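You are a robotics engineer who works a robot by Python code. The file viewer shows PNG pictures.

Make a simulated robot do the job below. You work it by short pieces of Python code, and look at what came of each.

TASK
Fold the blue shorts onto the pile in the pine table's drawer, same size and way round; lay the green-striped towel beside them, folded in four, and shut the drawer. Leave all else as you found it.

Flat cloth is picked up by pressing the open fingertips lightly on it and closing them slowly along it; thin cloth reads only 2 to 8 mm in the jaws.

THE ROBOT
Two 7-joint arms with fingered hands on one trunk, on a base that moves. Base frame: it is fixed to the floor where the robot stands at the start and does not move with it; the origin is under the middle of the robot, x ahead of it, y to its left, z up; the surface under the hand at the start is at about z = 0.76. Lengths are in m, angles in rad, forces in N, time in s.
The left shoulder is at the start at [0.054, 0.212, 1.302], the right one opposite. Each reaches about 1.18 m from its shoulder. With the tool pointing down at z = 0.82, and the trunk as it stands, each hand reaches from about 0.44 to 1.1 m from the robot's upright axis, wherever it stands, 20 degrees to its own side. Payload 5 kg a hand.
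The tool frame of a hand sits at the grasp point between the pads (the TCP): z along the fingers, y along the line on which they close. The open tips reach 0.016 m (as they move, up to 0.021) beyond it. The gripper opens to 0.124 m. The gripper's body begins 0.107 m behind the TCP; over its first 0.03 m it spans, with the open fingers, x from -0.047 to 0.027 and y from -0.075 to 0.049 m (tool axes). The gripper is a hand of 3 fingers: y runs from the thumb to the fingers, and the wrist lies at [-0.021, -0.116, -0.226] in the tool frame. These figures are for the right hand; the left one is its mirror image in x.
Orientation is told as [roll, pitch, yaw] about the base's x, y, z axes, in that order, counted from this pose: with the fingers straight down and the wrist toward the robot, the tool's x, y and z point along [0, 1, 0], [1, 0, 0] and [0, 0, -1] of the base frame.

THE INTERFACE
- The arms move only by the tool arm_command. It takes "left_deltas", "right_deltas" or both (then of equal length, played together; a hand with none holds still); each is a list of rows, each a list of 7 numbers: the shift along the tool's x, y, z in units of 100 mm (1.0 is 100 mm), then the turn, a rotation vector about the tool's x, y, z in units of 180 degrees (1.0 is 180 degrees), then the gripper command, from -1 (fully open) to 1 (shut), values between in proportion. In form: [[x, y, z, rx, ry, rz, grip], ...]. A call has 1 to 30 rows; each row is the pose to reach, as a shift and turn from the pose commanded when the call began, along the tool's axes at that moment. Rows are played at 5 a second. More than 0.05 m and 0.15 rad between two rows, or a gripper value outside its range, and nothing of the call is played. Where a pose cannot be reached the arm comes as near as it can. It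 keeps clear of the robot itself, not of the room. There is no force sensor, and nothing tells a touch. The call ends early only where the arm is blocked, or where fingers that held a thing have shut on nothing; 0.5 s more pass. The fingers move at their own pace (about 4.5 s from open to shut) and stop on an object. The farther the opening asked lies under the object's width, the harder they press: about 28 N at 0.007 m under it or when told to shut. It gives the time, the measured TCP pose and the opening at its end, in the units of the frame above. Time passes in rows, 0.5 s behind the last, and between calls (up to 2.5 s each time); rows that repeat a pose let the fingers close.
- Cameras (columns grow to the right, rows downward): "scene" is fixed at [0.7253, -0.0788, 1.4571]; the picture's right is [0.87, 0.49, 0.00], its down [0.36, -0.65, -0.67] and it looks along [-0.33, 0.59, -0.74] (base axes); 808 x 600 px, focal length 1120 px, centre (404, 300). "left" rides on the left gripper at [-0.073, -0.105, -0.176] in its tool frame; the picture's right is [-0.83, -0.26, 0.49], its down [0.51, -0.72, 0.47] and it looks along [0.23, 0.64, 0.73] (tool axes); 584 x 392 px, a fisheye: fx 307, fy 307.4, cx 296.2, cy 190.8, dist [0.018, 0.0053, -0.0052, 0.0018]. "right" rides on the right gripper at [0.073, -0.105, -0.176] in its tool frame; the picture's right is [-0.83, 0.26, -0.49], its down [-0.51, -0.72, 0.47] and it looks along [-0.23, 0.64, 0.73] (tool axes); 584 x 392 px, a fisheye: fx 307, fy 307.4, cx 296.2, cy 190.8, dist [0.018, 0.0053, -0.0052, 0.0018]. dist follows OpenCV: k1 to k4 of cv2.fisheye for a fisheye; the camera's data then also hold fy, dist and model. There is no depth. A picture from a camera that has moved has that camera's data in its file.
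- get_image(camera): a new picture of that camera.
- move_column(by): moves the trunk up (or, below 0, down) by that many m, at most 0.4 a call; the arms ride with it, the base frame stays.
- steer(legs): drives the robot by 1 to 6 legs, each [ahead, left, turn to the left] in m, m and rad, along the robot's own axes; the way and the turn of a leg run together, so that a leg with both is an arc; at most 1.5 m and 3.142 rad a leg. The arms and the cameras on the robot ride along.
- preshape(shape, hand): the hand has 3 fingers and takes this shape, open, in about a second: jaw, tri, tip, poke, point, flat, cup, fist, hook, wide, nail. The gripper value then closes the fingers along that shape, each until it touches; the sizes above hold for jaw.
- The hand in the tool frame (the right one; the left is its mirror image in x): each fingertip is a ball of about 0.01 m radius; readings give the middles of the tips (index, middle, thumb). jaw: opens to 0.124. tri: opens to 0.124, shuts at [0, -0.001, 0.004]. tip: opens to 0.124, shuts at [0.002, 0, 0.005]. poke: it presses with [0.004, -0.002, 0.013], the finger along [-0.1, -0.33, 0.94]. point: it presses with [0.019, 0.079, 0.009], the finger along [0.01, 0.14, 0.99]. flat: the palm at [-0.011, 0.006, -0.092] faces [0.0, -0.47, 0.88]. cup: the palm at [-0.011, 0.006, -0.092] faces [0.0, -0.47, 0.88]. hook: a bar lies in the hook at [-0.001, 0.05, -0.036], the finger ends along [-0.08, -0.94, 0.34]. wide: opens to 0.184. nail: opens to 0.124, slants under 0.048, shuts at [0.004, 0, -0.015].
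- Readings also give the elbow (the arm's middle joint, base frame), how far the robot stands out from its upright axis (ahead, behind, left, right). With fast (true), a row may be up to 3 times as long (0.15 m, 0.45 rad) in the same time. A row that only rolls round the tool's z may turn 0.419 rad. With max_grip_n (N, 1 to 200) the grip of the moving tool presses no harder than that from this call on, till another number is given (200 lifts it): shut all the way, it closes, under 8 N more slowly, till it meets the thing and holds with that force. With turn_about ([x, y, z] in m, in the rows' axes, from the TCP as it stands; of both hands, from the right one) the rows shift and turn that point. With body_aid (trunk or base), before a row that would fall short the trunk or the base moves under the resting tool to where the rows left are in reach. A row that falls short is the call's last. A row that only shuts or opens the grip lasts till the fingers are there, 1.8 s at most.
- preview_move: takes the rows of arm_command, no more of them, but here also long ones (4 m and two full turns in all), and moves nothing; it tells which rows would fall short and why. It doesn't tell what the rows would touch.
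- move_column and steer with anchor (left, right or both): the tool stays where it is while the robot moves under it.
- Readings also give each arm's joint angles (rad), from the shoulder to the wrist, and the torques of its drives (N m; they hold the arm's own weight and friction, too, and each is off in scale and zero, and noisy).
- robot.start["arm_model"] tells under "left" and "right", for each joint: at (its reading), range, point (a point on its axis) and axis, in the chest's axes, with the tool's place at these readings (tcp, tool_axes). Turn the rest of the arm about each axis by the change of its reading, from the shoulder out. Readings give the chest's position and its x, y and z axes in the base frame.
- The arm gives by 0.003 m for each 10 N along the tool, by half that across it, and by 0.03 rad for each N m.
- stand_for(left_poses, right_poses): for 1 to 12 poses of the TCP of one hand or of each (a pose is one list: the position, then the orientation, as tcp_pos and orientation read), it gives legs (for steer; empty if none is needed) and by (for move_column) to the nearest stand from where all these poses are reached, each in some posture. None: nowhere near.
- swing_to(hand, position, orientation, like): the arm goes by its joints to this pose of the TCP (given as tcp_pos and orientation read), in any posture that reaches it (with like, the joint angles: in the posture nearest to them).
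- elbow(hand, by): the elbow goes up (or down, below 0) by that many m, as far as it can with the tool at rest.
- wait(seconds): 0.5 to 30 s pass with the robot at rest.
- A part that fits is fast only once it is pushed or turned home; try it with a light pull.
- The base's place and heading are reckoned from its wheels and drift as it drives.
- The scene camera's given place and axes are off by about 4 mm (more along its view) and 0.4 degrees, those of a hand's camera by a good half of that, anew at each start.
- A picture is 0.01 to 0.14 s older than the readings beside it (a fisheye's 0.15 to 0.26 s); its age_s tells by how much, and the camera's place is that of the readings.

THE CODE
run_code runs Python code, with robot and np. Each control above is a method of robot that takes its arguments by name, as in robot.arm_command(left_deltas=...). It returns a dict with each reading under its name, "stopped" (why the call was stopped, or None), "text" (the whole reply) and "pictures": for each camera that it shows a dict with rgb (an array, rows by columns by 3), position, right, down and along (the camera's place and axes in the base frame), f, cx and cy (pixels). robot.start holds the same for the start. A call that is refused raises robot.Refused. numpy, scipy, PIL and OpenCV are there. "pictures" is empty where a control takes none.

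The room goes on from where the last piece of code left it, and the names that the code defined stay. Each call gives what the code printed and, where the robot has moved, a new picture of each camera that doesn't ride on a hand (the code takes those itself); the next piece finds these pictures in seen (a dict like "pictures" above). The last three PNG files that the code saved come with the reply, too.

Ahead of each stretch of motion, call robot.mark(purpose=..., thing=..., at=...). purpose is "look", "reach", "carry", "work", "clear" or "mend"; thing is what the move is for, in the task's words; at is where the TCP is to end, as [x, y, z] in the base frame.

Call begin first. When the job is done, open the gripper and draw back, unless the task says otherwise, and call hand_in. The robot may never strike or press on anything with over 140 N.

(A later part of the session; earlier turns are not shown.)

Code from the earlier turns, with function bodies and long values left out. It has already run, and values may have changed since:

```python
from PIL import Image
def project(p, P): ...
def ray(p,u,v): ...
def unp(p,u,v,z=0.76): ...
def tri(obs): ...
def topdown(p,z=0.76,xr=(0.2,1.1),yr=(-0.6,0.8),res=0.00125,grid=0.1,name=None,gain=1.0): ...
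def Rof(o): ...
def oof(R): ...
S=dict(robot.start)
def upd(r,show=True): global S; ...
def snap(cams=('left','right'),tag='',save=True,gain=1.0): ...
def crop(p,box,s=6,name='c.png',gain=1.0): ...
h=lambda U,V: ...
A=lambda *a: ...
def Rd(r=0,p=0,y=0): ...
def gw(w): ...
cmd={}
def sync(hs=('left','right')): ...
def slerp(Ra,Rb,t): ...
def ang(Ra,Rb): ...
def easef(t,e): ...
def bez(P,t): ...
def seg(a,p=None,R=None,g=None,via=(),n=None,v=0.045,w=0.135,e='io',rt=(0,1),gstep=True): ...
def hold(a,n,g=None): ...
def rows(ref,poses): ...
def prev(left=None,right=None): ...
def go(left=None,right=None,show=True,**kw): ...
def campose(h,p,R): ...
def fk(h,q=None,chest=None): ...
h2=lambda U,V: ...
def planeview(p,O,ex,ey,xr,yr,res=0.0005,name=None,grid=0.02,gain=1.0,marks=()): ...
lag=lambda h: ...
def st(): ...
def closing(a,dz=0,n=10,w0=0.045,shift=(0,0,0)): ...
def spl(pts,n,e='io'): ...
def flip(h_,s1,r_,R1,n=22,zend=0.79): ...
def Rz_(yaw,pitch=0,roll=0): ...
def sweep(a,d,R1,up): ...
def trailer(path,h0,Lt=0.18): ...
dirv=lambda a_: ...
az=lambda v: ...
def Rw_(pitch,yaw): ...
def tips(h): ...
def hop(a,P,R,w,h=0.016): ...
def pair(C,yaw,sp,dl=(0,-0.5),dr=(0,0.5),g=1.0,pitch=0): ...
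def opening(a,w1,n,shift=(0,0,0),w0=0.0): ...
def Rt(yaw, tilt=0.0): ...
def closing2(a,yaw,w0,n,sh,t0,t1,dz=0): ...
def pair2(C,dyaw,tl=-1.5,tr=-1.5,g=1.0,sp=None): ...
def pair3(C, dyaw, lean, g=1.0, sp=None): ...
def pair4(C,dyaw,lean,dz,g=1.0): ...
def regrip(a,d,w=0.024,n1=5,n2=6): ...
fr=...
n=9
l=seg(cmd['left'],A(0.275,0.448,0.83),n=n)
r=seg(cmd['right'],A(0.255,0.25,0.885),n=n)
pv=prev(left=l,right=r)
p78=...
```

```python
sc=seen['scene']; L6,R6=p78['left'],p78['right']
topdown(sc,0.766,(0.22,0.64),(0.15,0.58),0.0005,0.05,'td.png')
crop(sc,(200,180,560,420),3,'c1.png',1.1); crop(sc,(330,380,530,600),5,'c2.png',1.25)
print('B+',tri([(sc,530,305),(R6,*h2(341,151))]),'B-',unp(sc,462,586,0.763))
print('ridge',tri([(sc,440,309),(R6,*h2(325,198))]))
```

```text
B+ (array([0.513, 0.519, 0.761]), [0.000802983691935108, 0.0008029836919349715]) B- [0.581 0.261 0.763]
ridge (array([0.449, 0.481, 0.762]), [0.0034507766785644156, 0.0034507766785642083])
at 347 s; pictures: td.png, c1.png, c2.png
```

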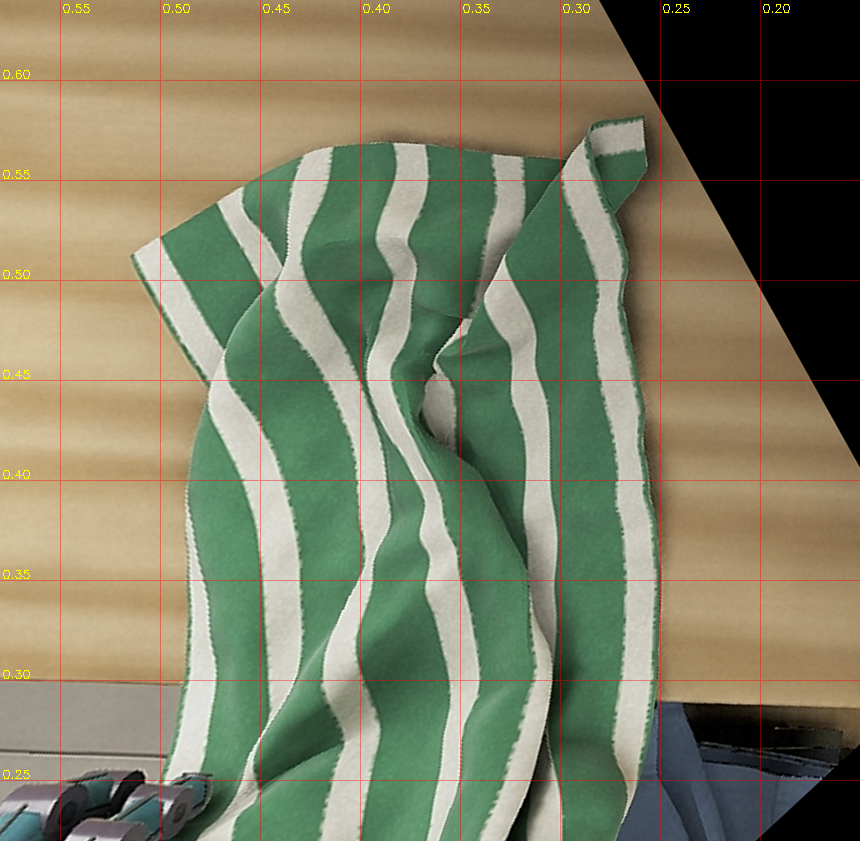

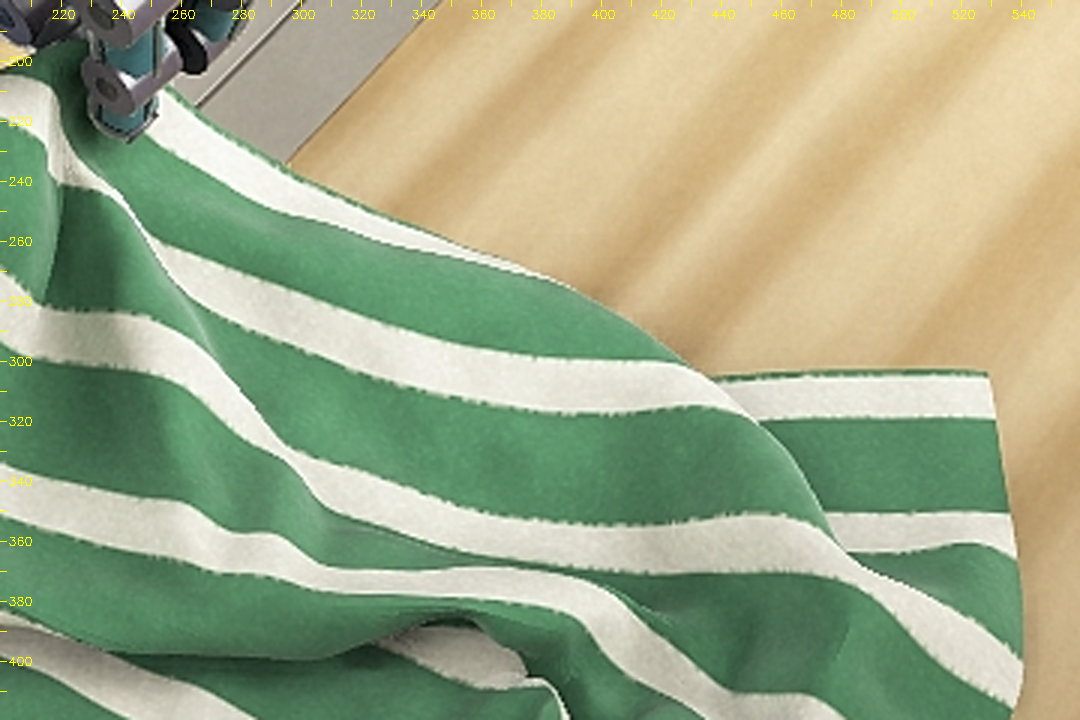

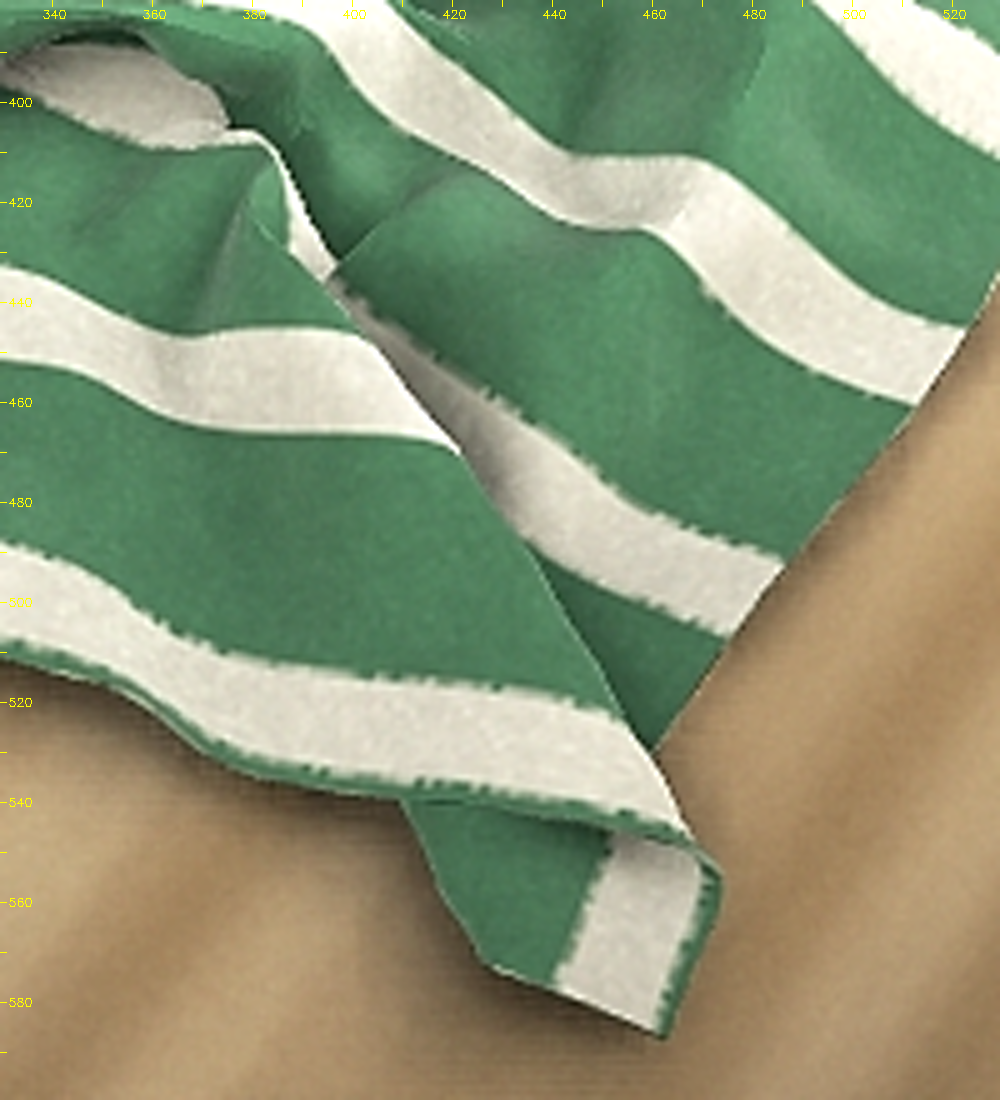

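```python
robot.mark(purpose='mend',thing='green-striped towel',at=[0.275,0.25,1.06])
n=10
l=seg(cmd['left'],A(0.275,0.448,0.995),n=n); r=seg(cmd['right'],A(0.275,0.25,1.06),n=n)
pv=prev(left=l,right=r)
if 'every row' in pv['text']:
    go(left=l,right=r); st()
    p79=snap(['left','right'],'79')
```

```text
every row is in reach
left fingertips at the last pose, as now bent (base frame): [[0.286, 0.438, 0.992], [0.28, 0.462, 0.994], [0.268, 0.446, 0.992]]
right fingertips at the last pose, as now bent (base frame): [[0.284, 0.263, 1.057], [0.283, 0.235, 1.06], [0.269, 0.25, 1.059]]
t 349.9 stopped: None
  left [0.2747, 0.4481, 0.9952] [0.014, -0.169, -0.068] w 0.0 elb [0.0549, 0.895, 1.069]
  right [0.2753, 0.2497, 1.0603] [-0.023, -0.175, 0.142] w 0.0021 elb [-0.038, -0.199, 1.244]
  base [-0.3316, 0.4254, 0.004] chest [-0.2939, 0.4256, 1.3096] trunk [-0.49, 0.073] out [0.66, 0.26, 0.56, 0.7]
left lag mm [-0.3  0.1  0.2] rot [0.002 0.005 0.003] w 0.0 [[-0.0095, 0.0104, 0.0048], [0.0144, 0.0043, 0.0029], [-0.0013, -0.0069, 0.0024]] [35.01, 1.67, 15.2, 5.78, -1.47, 0.74, 0.26]
right lag mm [ 0.3 -0.3  0.3] rot [ 0.002 -0.002  0.001] w 0.0021 [[0.012, 0.0098, 0.0051], [-0.0163, 0.006, 0.0023], [0.0011, -0.0055, 0.001]] [26.43, 4.69, 14.63, 3.27, -1.51, 0.23, 0.1]
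at 350 s; pictures: scene, left79.png, right79.png
```

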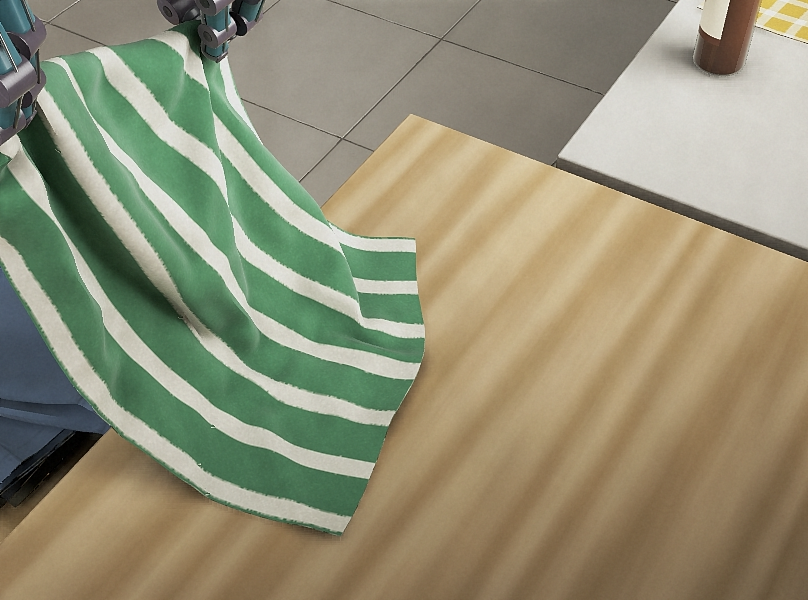

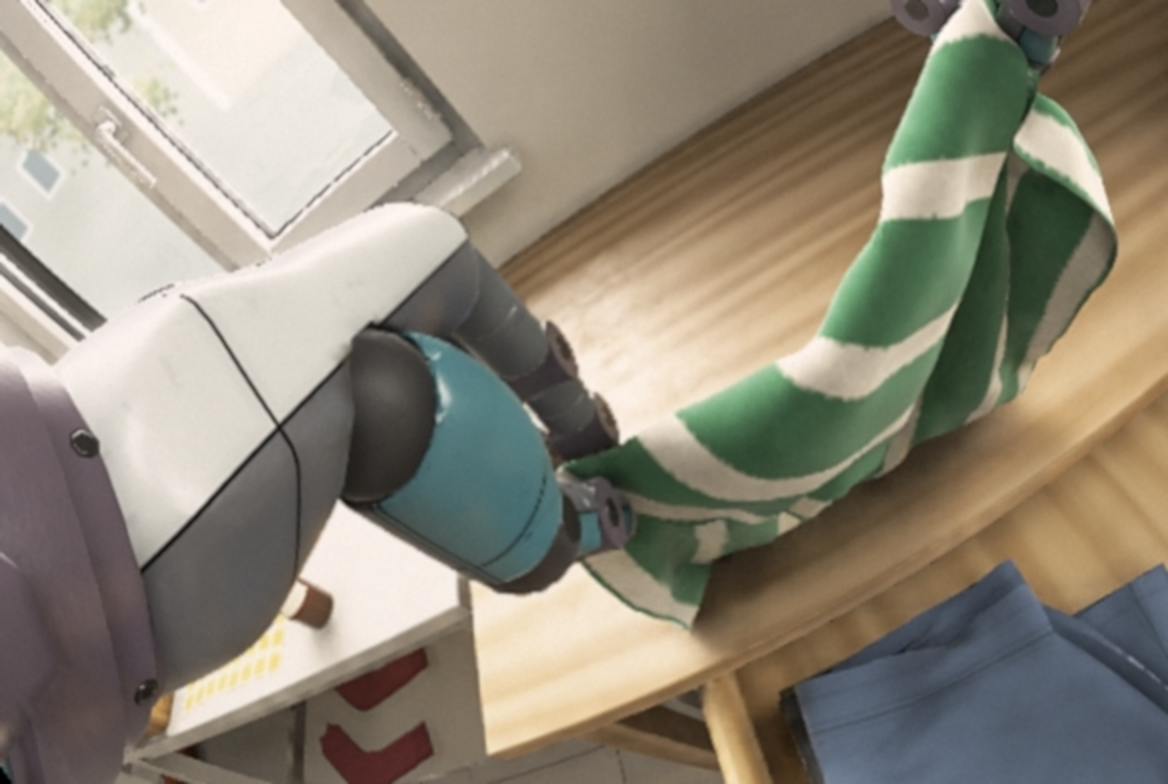

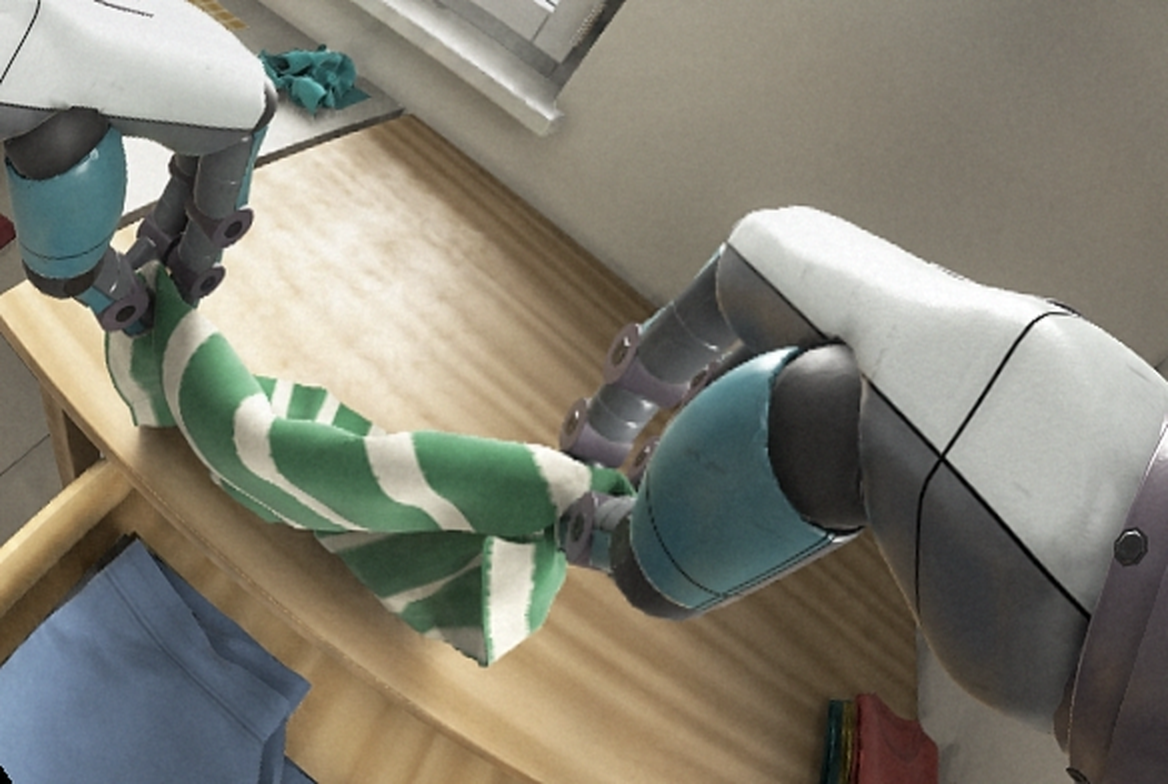

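```python
sc=seen['scene']
Bp=unp(sc,415,239,0.762); Bm=unp(sc,343,533,0.762); print(Bp,Bm,unp(sc,350,235,0.763),unp(sc,210,498,0.763))
robot.mark(purpose='mend',thing='green-striped towel',at=[0.2,0.215,0.84])
n=11
l=seg(cmd['left'],A(0.205,0.415,0.80),Rw_(-5,5),via=[A(0.245,0.43,0.90)],n=n); r=seg(cmd['right'],A(0.19,0.22,0.835),Rw_(-5,14),via=[A(0.215,0.232,0.96)],n=n)
l+=opening(l[-1],0.05,7); r+=opening(r[-1],0.05,7)
HL=Bp+A(-0.025,-0.05,0.075); HR=Bm+A(-0.055,0.01,0.075)
l+=seg(l[-1],HL,Rt(24,-0.5),gw(0.055),via=[l[-1][0]+A(0,0,0.08),HL+A(-0.04,0,0.04)],n=12)
r+=seg(r[-1],HR,Rt(18,0),gw(0.055),via=[r[-1][0]+A(0,0,0.06),HR+A(-0.05,0,0.05)],n=12)
pv=prev(left=l,right=r)
if 'every row' in pv['text']:
    go(left=l,right=r); st()
    p80=snap(['left','right'],'80')
```

```text
[0.391 0.539 0.762] [0.489 0.257 0.762] [0.339 0.515 0.763] [0.39  0.234 0.763]
every row is in reach
left fingertips at the last pose, as now bent (base frame): [[0.38, 0.485, 0.832], [0.364, 0.504, 0.835], [0.361, 0.484, 0.835]]
right fingertips at the last pose, as now bent (base frame): [[0.44, 0.281, 0.833], [0.444, 0.254, 0.836], [0.428, 0.266, 0.837]]
t 359.5 stopped: None
  left [0.3661, 0.489, 0.8372] [0.0, -0.01, 0.417] w 0.0536 elb [0.0401, 0.8469, 1.007]
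  right [0.4339, 0.2663, 0.8373] [-0.002, 0.002, 0.314] w 0.0547 elb [0.05, -0.114, 1.172]
  base [-0.3316, 0.4254, 0.004] chest [-0.2938, 0.4256, 1.3094] trunk [-0.49, 0.073] out [0.85, 0.26, 0.51, 0.62]
left lag mm [-0.2 -0.4  0.2] rot [ 0.001 -0.001 -0.002] w 0.0536 [[-0.0093, 0.0376, 0.0053], [0.0157, 0.038, 0.0041], [-0.0007, -0.0389, 0.0039]] [36.77, 3.71, 14.04, 8.52, -1.24, 0.53, 0.34]
right lag mm [ 0.2 -0.5  0.3] rot [-0.003  0.001 -0.   ] w 0.0547 [[0.009, 0.0371, 0.0048], [-0.0161, 0.0366, 0.005], [-0.0002, -0.0385, 0.0032]] [36.53, 4.73, 16.24, 6.61, -0.59, 0.62, -0.02]
at 360 s; pictures: scene, left80.png, right80.png
```

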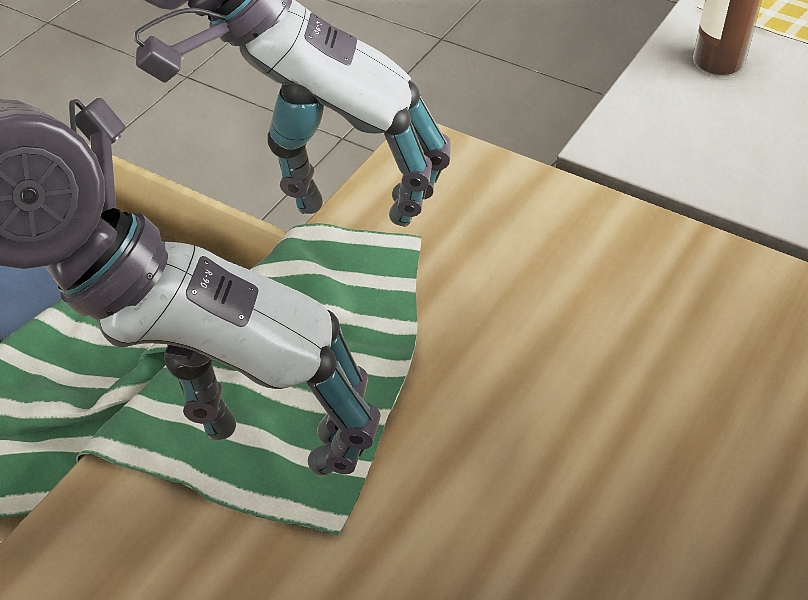

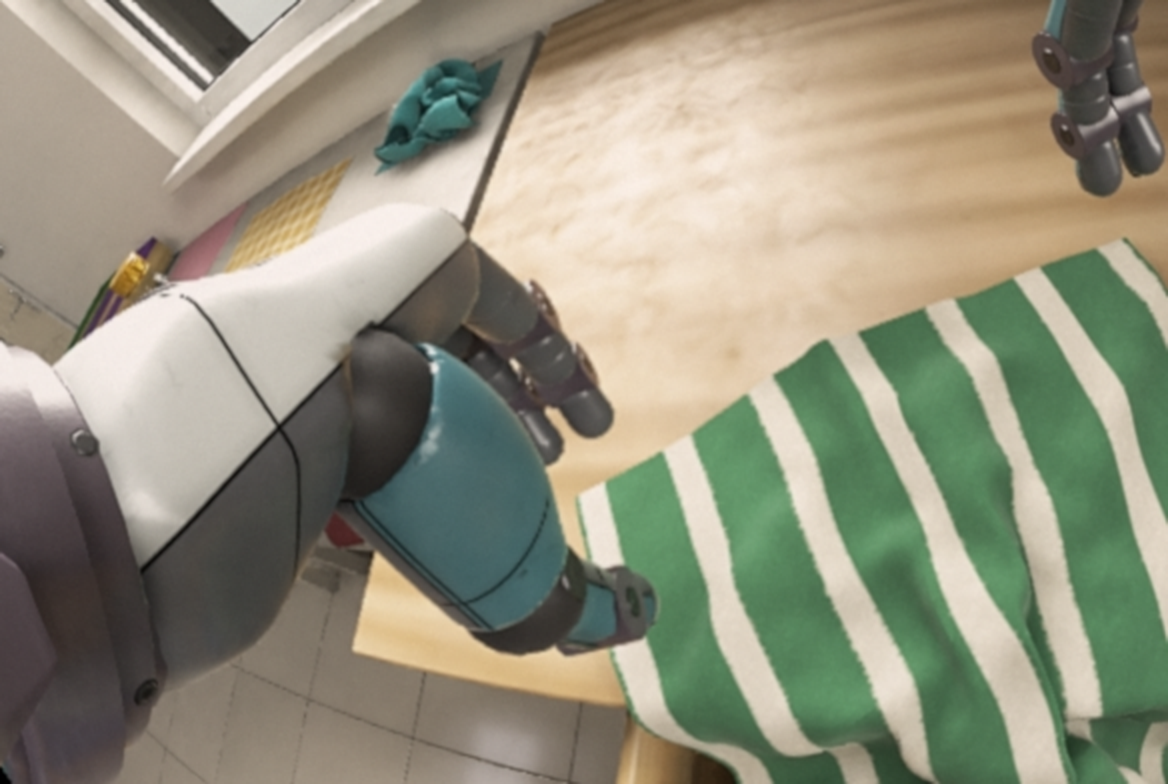

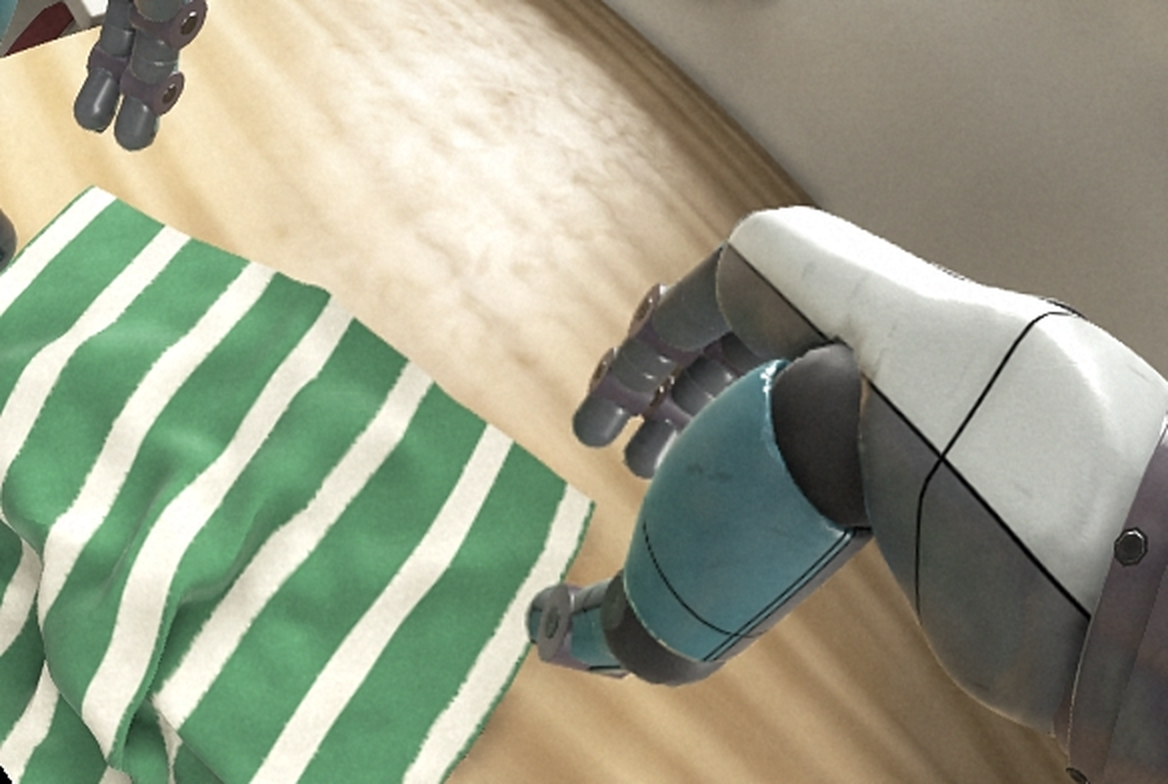

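```python
L6,R6=p80['left'],p80['right']
a=topdown(L6,0.763,(0.25,0.55),(0.2,0.6),0.0006,0.05); b=topdown(R6,0.762,(0.25,0.55),(0.2,0.6),0.0006,0.05)
Image.fromarray(np.hstack([a,b])).save('td.png')
Bp=unp(L6,*h2(577,497),0.763); Bp2=unp(L6,*h2(612,655),0.763); Bp3=unp(L6,*h2(665,452),0.763)
Bm=unp(R6,*h2(595,505),0.762); Bm2=unp(R6,*h2(527,655),0.762); Bm3=unp(R6,*h2(514,442),0.762)
for c,s_,e in((Bp,Bp2,Bp3),(Bm,Bm2,Bm3)): print(c,np.degrees(np.arctan2(*(c-s_)[[1,0]])),np.degrees(np.arctan2(*(e-c)[[1,0]])))
print(tri([(L6,*h2(577,497)),(R6,*h2(91,186))]),tri([(L6,*h2(1127,238)),(R6,*h2(595,505))]))
```

```text
[0.401 0.544 0.763] 19.971443442721142 -68.31546529898615
[0.488 0.253 0.762] 12.064597340677274 98.05465679417057
(array([0.39 , 0.528, 0.785]), [0.0021918916791324856, 0.002191891679132606]) (array([0.482, 0.255, 0.773]), [0.001178191160319769, 0.0011781911603198137])
at 360 s; pictures: td.png
```

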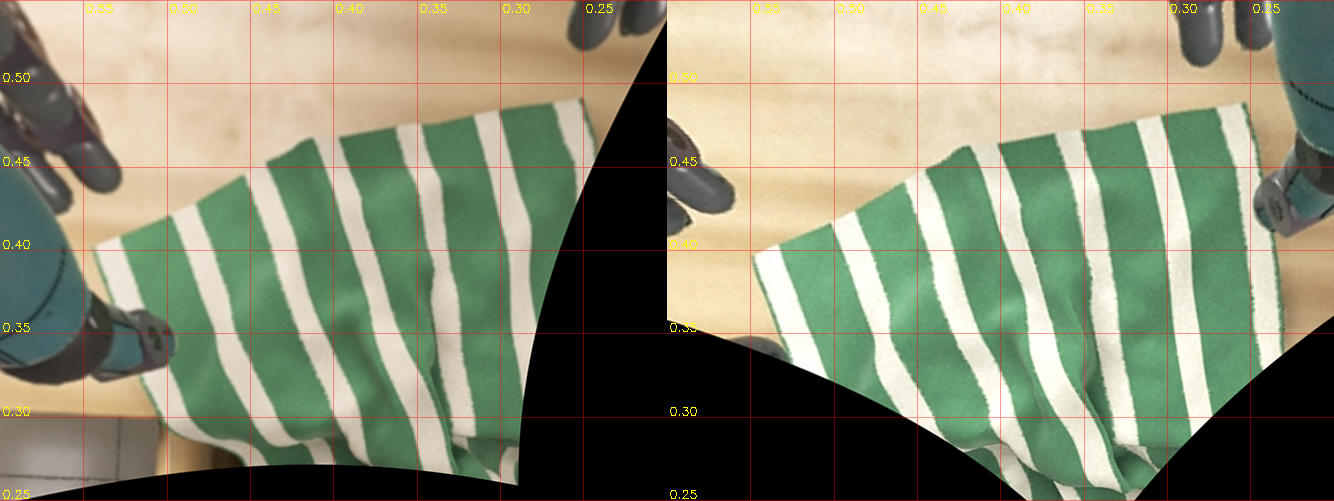

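```python
PL=A(0.3628,0.4945,0.7738); PR=A(0.431,0.2745,0.7715)
robot.mark(purpose='reach',thing='green-striped towel',at=PR.tolist())
l=seg(cmd['left'],PL,Rt(21,-0.5),gw(0.059),via=[PL+A(0,0,0.035)],n=6); r=seg(cmd['right'],PR,Rt(10,0),gw(0.06),via=[PR+A(0,0,0.035)],n=6)
go(left=l,right=r); st()
dl=float(np.clip(lag('left')[2]-0.004,-0.002,0.002)); dr=float(np.clip(lag('right')[2]-0.004,-0.002,0.002))
robot.mark(purpose='work',thing='green-striped towel',at=(PR+A(0.03,0,0.07)).tolist())
l=closing2(cmd['left'],21,0.058,14,0.022,-0.5,-2.0,dl); r=closing2(cmd['right'],10,0.058,14,0.022,0,-1.5,dr)
go(left=l,right=r); st()
if min(S['left_gripper_width'],S['right_gripper_width'])>0.0005:
    l=seg(cmd['left'],cmd['left'][0]+A(0.008,-0.001,0.07),n=7); r=seg(cmd['right'],cmd['right'][0]+A(0.0,0.001,0.072),n=7)
    go(left=l,right=r); st()
p81=snap(['left','right'],'81')
```

```text
t 361.2 stopped: None
  left [0.3624, 0.4943, 0.7773] [0.002, -0.009, 0.368] w 0.0587 elb [0.021, 0.853, 0.9919]
  right [0.4313, 0.2748, 0.7748] [0.004, -0.002, 0.175] w 0.0592 elb [0.052, -0.0931, 1.131]
  base [-0.3316, 0.4254, 0.004] chest [-0.2949, 0.426, 1.3094] trunk [-0.49, 0.073] out [0.85, 0.26, 0.52, 0.6]
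left lag mm [-0.4 -0.2  3.5] rot [0.002 0.    0.001] w 0.0587 [[-0.0094, 0.0384, 0.0048], [0.0169, 0.0403, 0.0048], [0.0008, -0.0411, 0.0041]] [31.55, 3.64, 12.08, 7.47, -0.28, 0.49, 0.25]
right lag mm [0.3 0.3 3.3] rot [ 0.004 -0.001  0.   ] w 0.0592 [[0.0088, 0.039, 0.0053], [-0.0162, 0.0397, 0.0054], [-0.0003, -0.0396, 0.0032]] [33.16, 5.52, 13.29, 7.45, -0.29, 0.19, -0.05]
t 365.0 stopped: None
  left [0.3831, 0.5019, 0.7762] [-0.002, -0.042, 0.367] w 0.0058 elb [0.023, 0.852, 0.9939]
  right [0.4525, 0.2786, 0.774] [0.003, -0.03, 0.176] w 0.0054 elb [0.0582, -0.083, 1.126]
  base [-0.3316, 0.4254, 0.004] chest [-0.2946, 0.4257, 1.3092] trunk [-0.49, 0.073] out [0.85, 0.26, 0.52, 0.59]
left lag mm [-0.2 -0.5  2.9] rot [ 0.001 -0.007  0.   ] w 0.0058 [[-0.0088, 0.0127, 0.0043], [0.0154, 0.0069, 0.0014], [-0.002, -0.0058, 0.0012]] [34.67, 4.64, 11.66, 7.31, -0.78, 0.05, 0.06]
right lag mm [-0.2  0.3  3.2] rot [ 0.004 -0.003  0.002] w 0.0054 [[0.0107, 0.0121, 0.0039], [-0.0156, 0.0079, 0.0009], [0.0031, -0.0065, 0.0009]] [35.4, 5.49, 13.26, 7.51, -0.27, 0.23, 0.02]
t 367.0 stopped: None
  left [0.3909, 0.5011, 0.8436] [0.0, -0.038, 0.366] w 0.0034 elb [0.043, 0.8551, 1.016]
  right [0.4523, 0.2794, 0.8431] [0.002, -0.024, 0.176] w 0.003 elb [0.0609, -0.0969, 1.1589]
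  base [-0.3316, 0.4254, 0.004] chest [-0.294, 0.426, 1.3097] trunk [-0.49, 0.073] out [0.85, 0.26, 0.52, 0.61]
left lag mm [-0.4 -0.3  0.3] rot [ 0.001 -0.003 -0.001] w 0.0034 [[-0.0066, 0.0118, 0.0048], [0.0156, 0.0067, 0.0024], [-0.0008, -0.0058, 0.0009]] [38.96, 2.9, 15.78, 8.79, -1.48, 0.63, 0.24]
right lag mm [-0.4  0.1  0.3] rot [0.002 0.002 0.002] w 0.003 [[0.0101, 0.0116, 0.005], [-0.0157, 0.0067, 0.003], [0.0029, -0.0073, 0.0015]] [39.22, 4.89, 17.38, 6.58, -0.66, 0.35, -0.1]
at 368 s; pictures: scene, left81.png, right81.png
```

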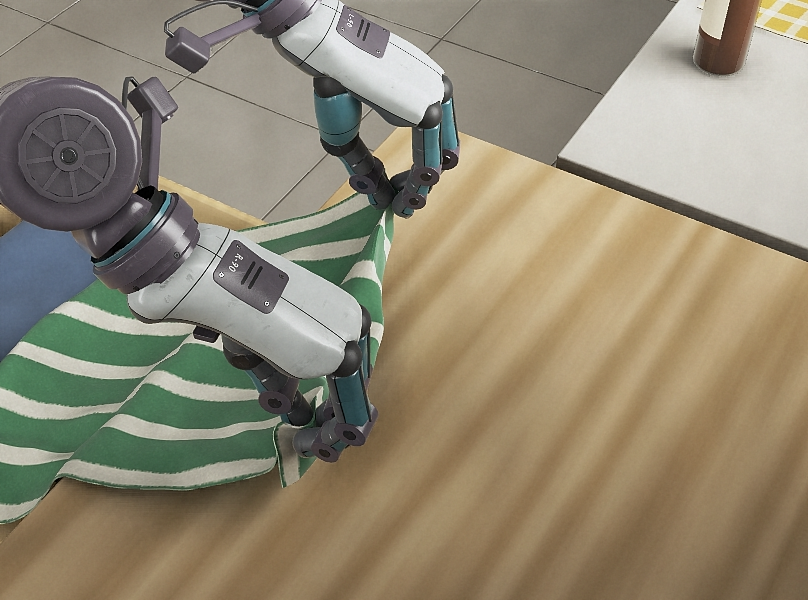

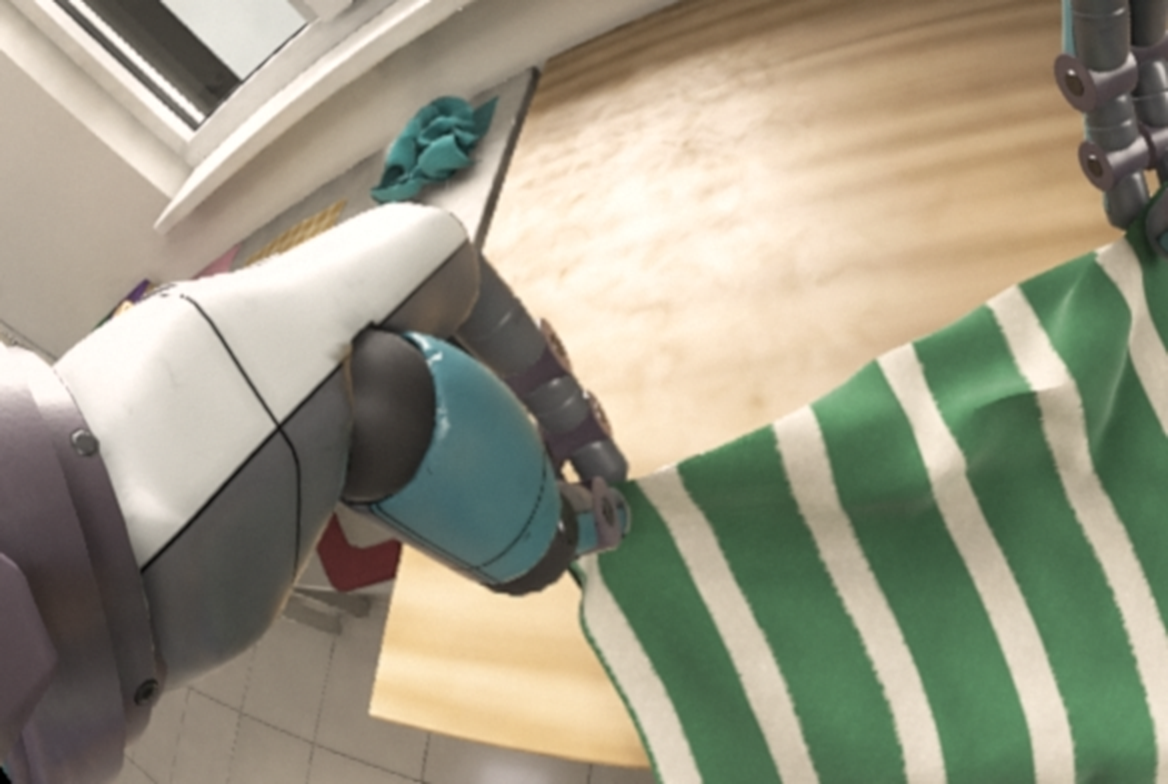

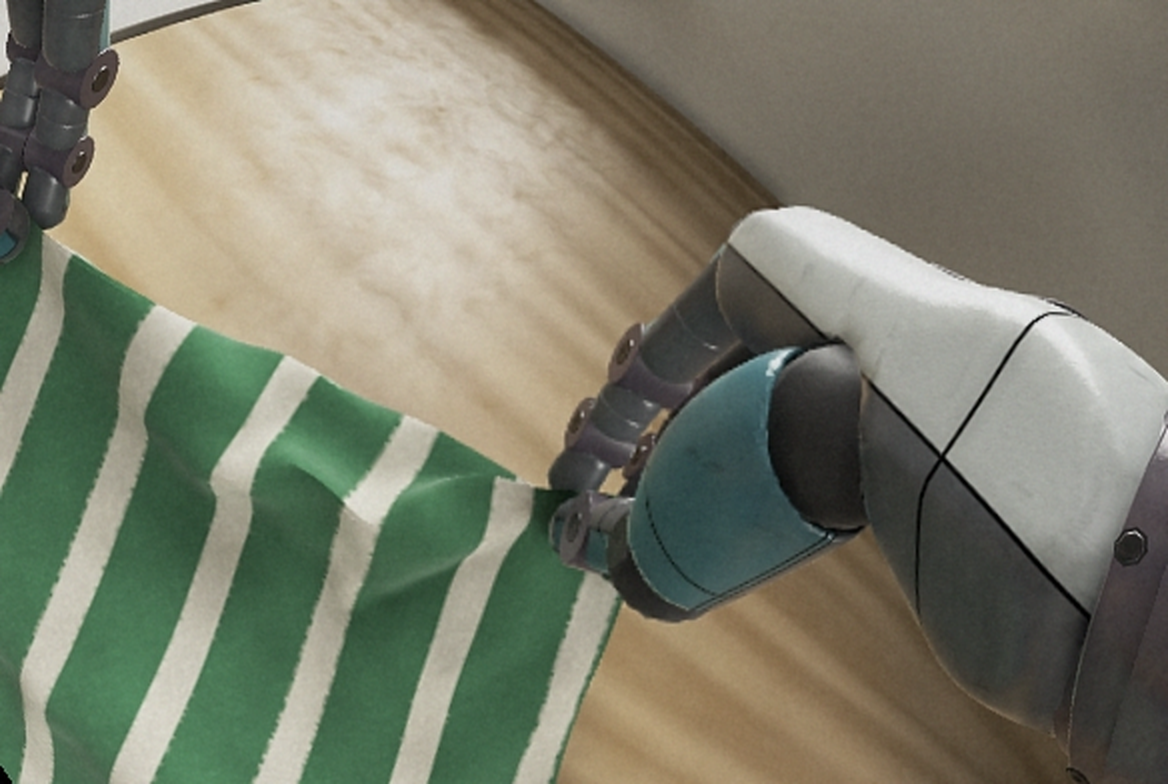

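```python
a=cmd['left']; b=cmd['right']
sp=np.linalg.norm((a[0]-b[0])[:2]); c0=(a[0]+b[0])/2; y0=np.degrees(np.arctan2(*(a[0]-b[0])[[1,0]]))-90; print(sp,c0,y0)
C1=A(0.60,0.35,1.225)
robot.mark(purpose='work',thing='green-striped towel',at=(C1-A(0,sp/2,0)).tolist())
def pairw(C,yaw,pitch,dl=0,dr=0,g=1.0,s_=None):
    s=dirv(yaw+90)*(s_ or sp)/2
    return (C+s,Rw_(pitch,yaw+dl),g),(C-s,Rw_(pitch,yaw+dr),g)
n=17; l=[];r=[]
path=seg((c0,np.eye(3),1),C1,via=[A(0.41,0.38,1.12),A(0.48,0.36,1.235)],n=n)
for i,q in enumerate(path):
    f=easef((i+1)/n,'io'); x,y=pairw(q[0],y0*(1-f)-1.8*f,-2-23*f,(21-y0)*(1-f),(10-y0)*(1-f)); l.append(x); r.append(y)
pv=prev(left=l,right=r)
if 'every row' in pv['text']:
    go(left=l,right=r); st()
    p82=snap(['left','right'],'82')
```

```text
0.2303765350046591 [0.422 0.39  0.843] 15.438467230000114
every row is in reach
left fingertips at the last pose, as now bent (base frame): [[0.616, 0.457, 1.226], [0.61, 0.48, 1.226], [0.598, 0.464, 1.222]]
right fingertips at the last pose, as now bent (base frame): [[0.609, 0.245, 1.226], [0.604, 0.22, 1.226], [0.591, 0.238, 1.221]]
t 371.6 stopped: None
  left [0.6029, 0.4649, 1.2258] [0.016, -0.44, -0.035] w 0.0032 elb [0.1601, 0.812, 1.1981]
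  right [0.5955, 0.2348, 1.2262] [0.012, -0.436, -0.031] w 0.0018 elb [0.0929, -0.0928, 1.2879]
  base [-0.3316, 0.4254, 0.004] chest [-0.2946, 0.4257, 1.3098] trunk [-0.49, 0.073] out [0.98, 0.26, 0.48, 0.61]
left lag mm [-0.7 -0.2  0.8] rot [ 0.001 -0.004  0.   ] w 0.0032 [[-0.0074, 0.0118, 0.0044], [0.0156, 0.0067, 0.0024], [-0.0011, -0.0068, 0.0014]] [49.6, 0.43, 17.76, 4.41, -1.21, 1.51, 0.16]
right lag mm [-0.9 -0.1  1.2] rot [-0.002  0.     0.003] w 0.0018 [[0.0095, 0.0122, 0.0054], [-0.0159, 0.0058, 0.0017], [0.0033, -0.0053, 0.0016]] [41.84, 0.89, 17.39, 1.75, -1.43, 0.6, 0.13]
at 372 s; pictures: scene, left82.png, right82.png
```

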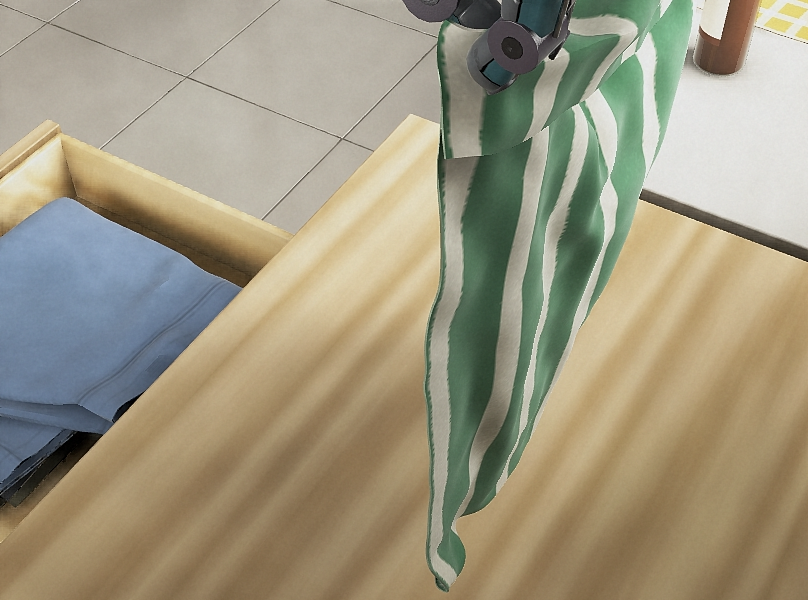

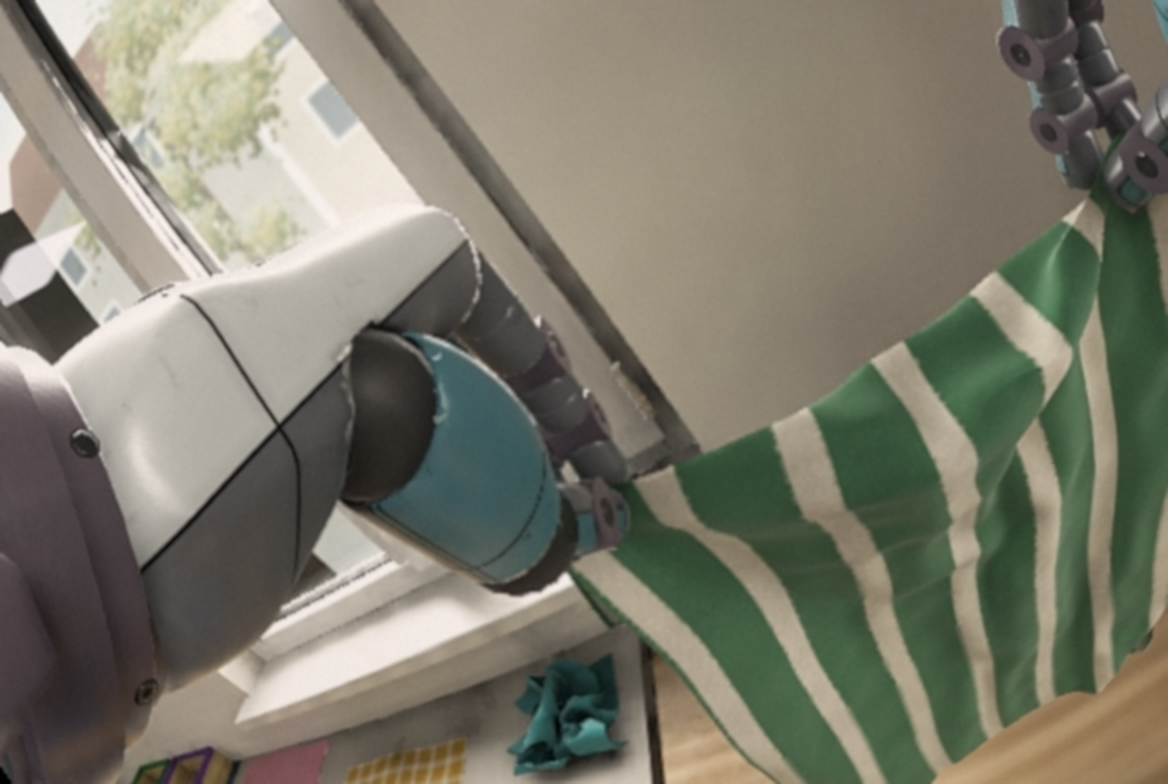

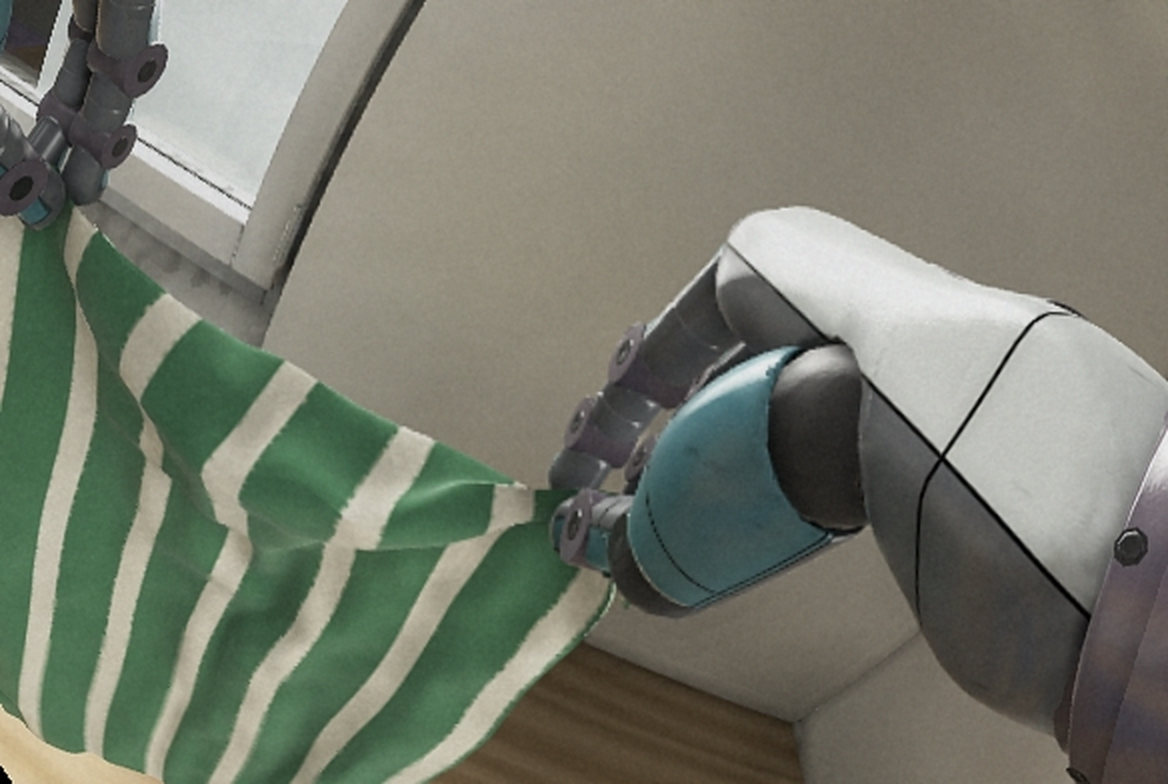

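```python
sc=seen['scene']; L6,R6=p82['left'],p82['right']
crop(sc,(400,480,520,600),8,'c1.png',1.3); crop(L6,(510,270,584,370),9,'c2.png',1.5)
print(tri([(sc,446,590),(L6,*h2(1145,648))]),tri([(sc,497,490),(L6,*h2(1045,700))]))
print(tri([(L6,*h2(945,770)),(R6,*h2(95,757))]),tri([(L6,*h2(993,735)),(R6,*h2(155,780))]))
```

```text
(array([0.595, 0.222, 0.838]), [0.007600130108098178, 0.007600130108097785]) (array([0.599, 0.305, 0.843]), [0.017550229042573768, 0.01755022904257385])
(array([0.544, 0.394, 0.964]), [0.021445585887248708, 0.021445585887248625]) (array([0.554, 0.359, 0.947]), [0.021534547196130693, 0.021534547196131012])
at 372 s; pictures: c1.png, c2.png
```

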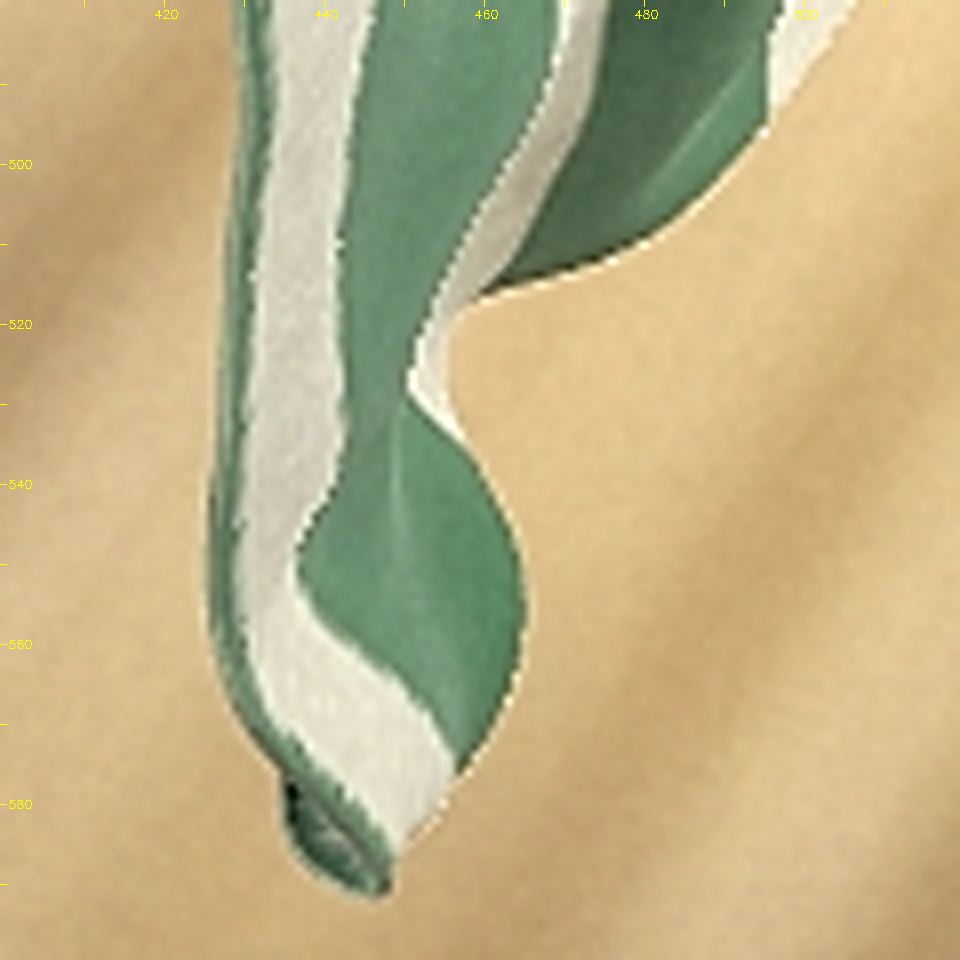

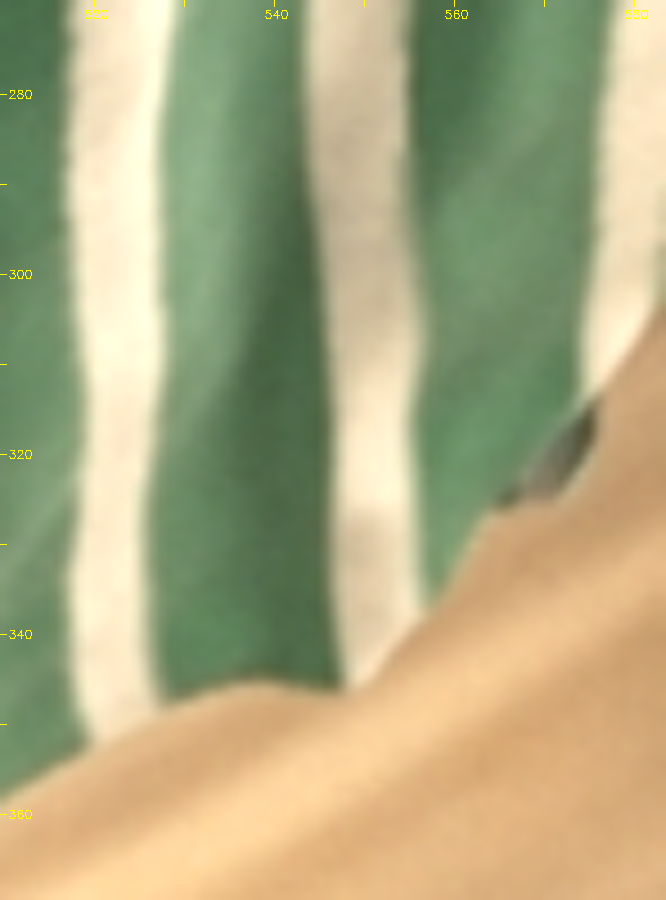

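```python
robot.mark(purpose='work',thing='green-striped towel',at=[0.33,0.35-sp/2,0.965])
f=spl([C1,A(0.607,0.35,1.185),A(0.575,0.35,1.143),A(0.495,0.35,1.088),A(0.405,0.35,1.028),A(0.33,0.35,0.968)],0)
n=20; l=[];r=[]
for i in range(1,n+1):
    t=easef(i/n,'io'); x,y=pairw(f(t),-1.8,-25+10*t); l.append(x); r.append(y)
pv=prev(left=l,right=r)
if 'every row' in pv['text']:
    go(left=l,right=r); st()
    p83=snap(['left','right','scene'],'83')
```

```text
every row is in reach
left fingertips at the last pose, as now bent (base frame): [[0.346, 0.457, 0.967], [0.34, 0.48, 0.968], [0.328, 0.464, 0.965]]
right fingertips at the last pose, as now bent (base frame): [[0.34, 0.245, 0.967], [0.332, 0.219, 0.968], [0.321, 0.238, 0.965]]
t 376.9 stopped: None
  left [0.3329, 0.4652, 0.9686] [0.009, -0.267, -0.031] w 0.0032 elb [0.037, 0.902, 1.052]
  right [0.3263, 0.2347, 0.9689] [0.011, -0.262, -0.033] w 0.0018 elb [-0.0289, -0.1841, 1.1962]
  base [-0.3316, 0.4254, 0.004] chest [-0.2941, 0.4255, 1.3089] trunk [-0.49, 0.073] out [0.71, 0.26, 0.57, 0.69]
left lag mm [-0.7  0.1  0.6] rot [ 0.    -0.005  0.002] w 0.0032 [[-0.0074, 0.0118, 0.0044], [0.0156, 0.0067, 0.0024], [-0.001, -0.0056, 0.0013]] [35.27, 3.65, 15.71, 6.32, -1.48, 0.87, 0.16]
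right lag mm [-0.1 -0.2  0.9] rot [ 0.002 -0.     0.   ] w 0.0018 [[0.0095, 0.0122, 0.0054], [-0.0159, 0.0058, 0.0017], [0.0033, -0.0053, 0.0016]] [27.86, 6.21, 15.29, 7.46, -1.57, 0.12, 0.01]
at 378 s; pictures: scene, left83.png, right83.png, scene83.png
```

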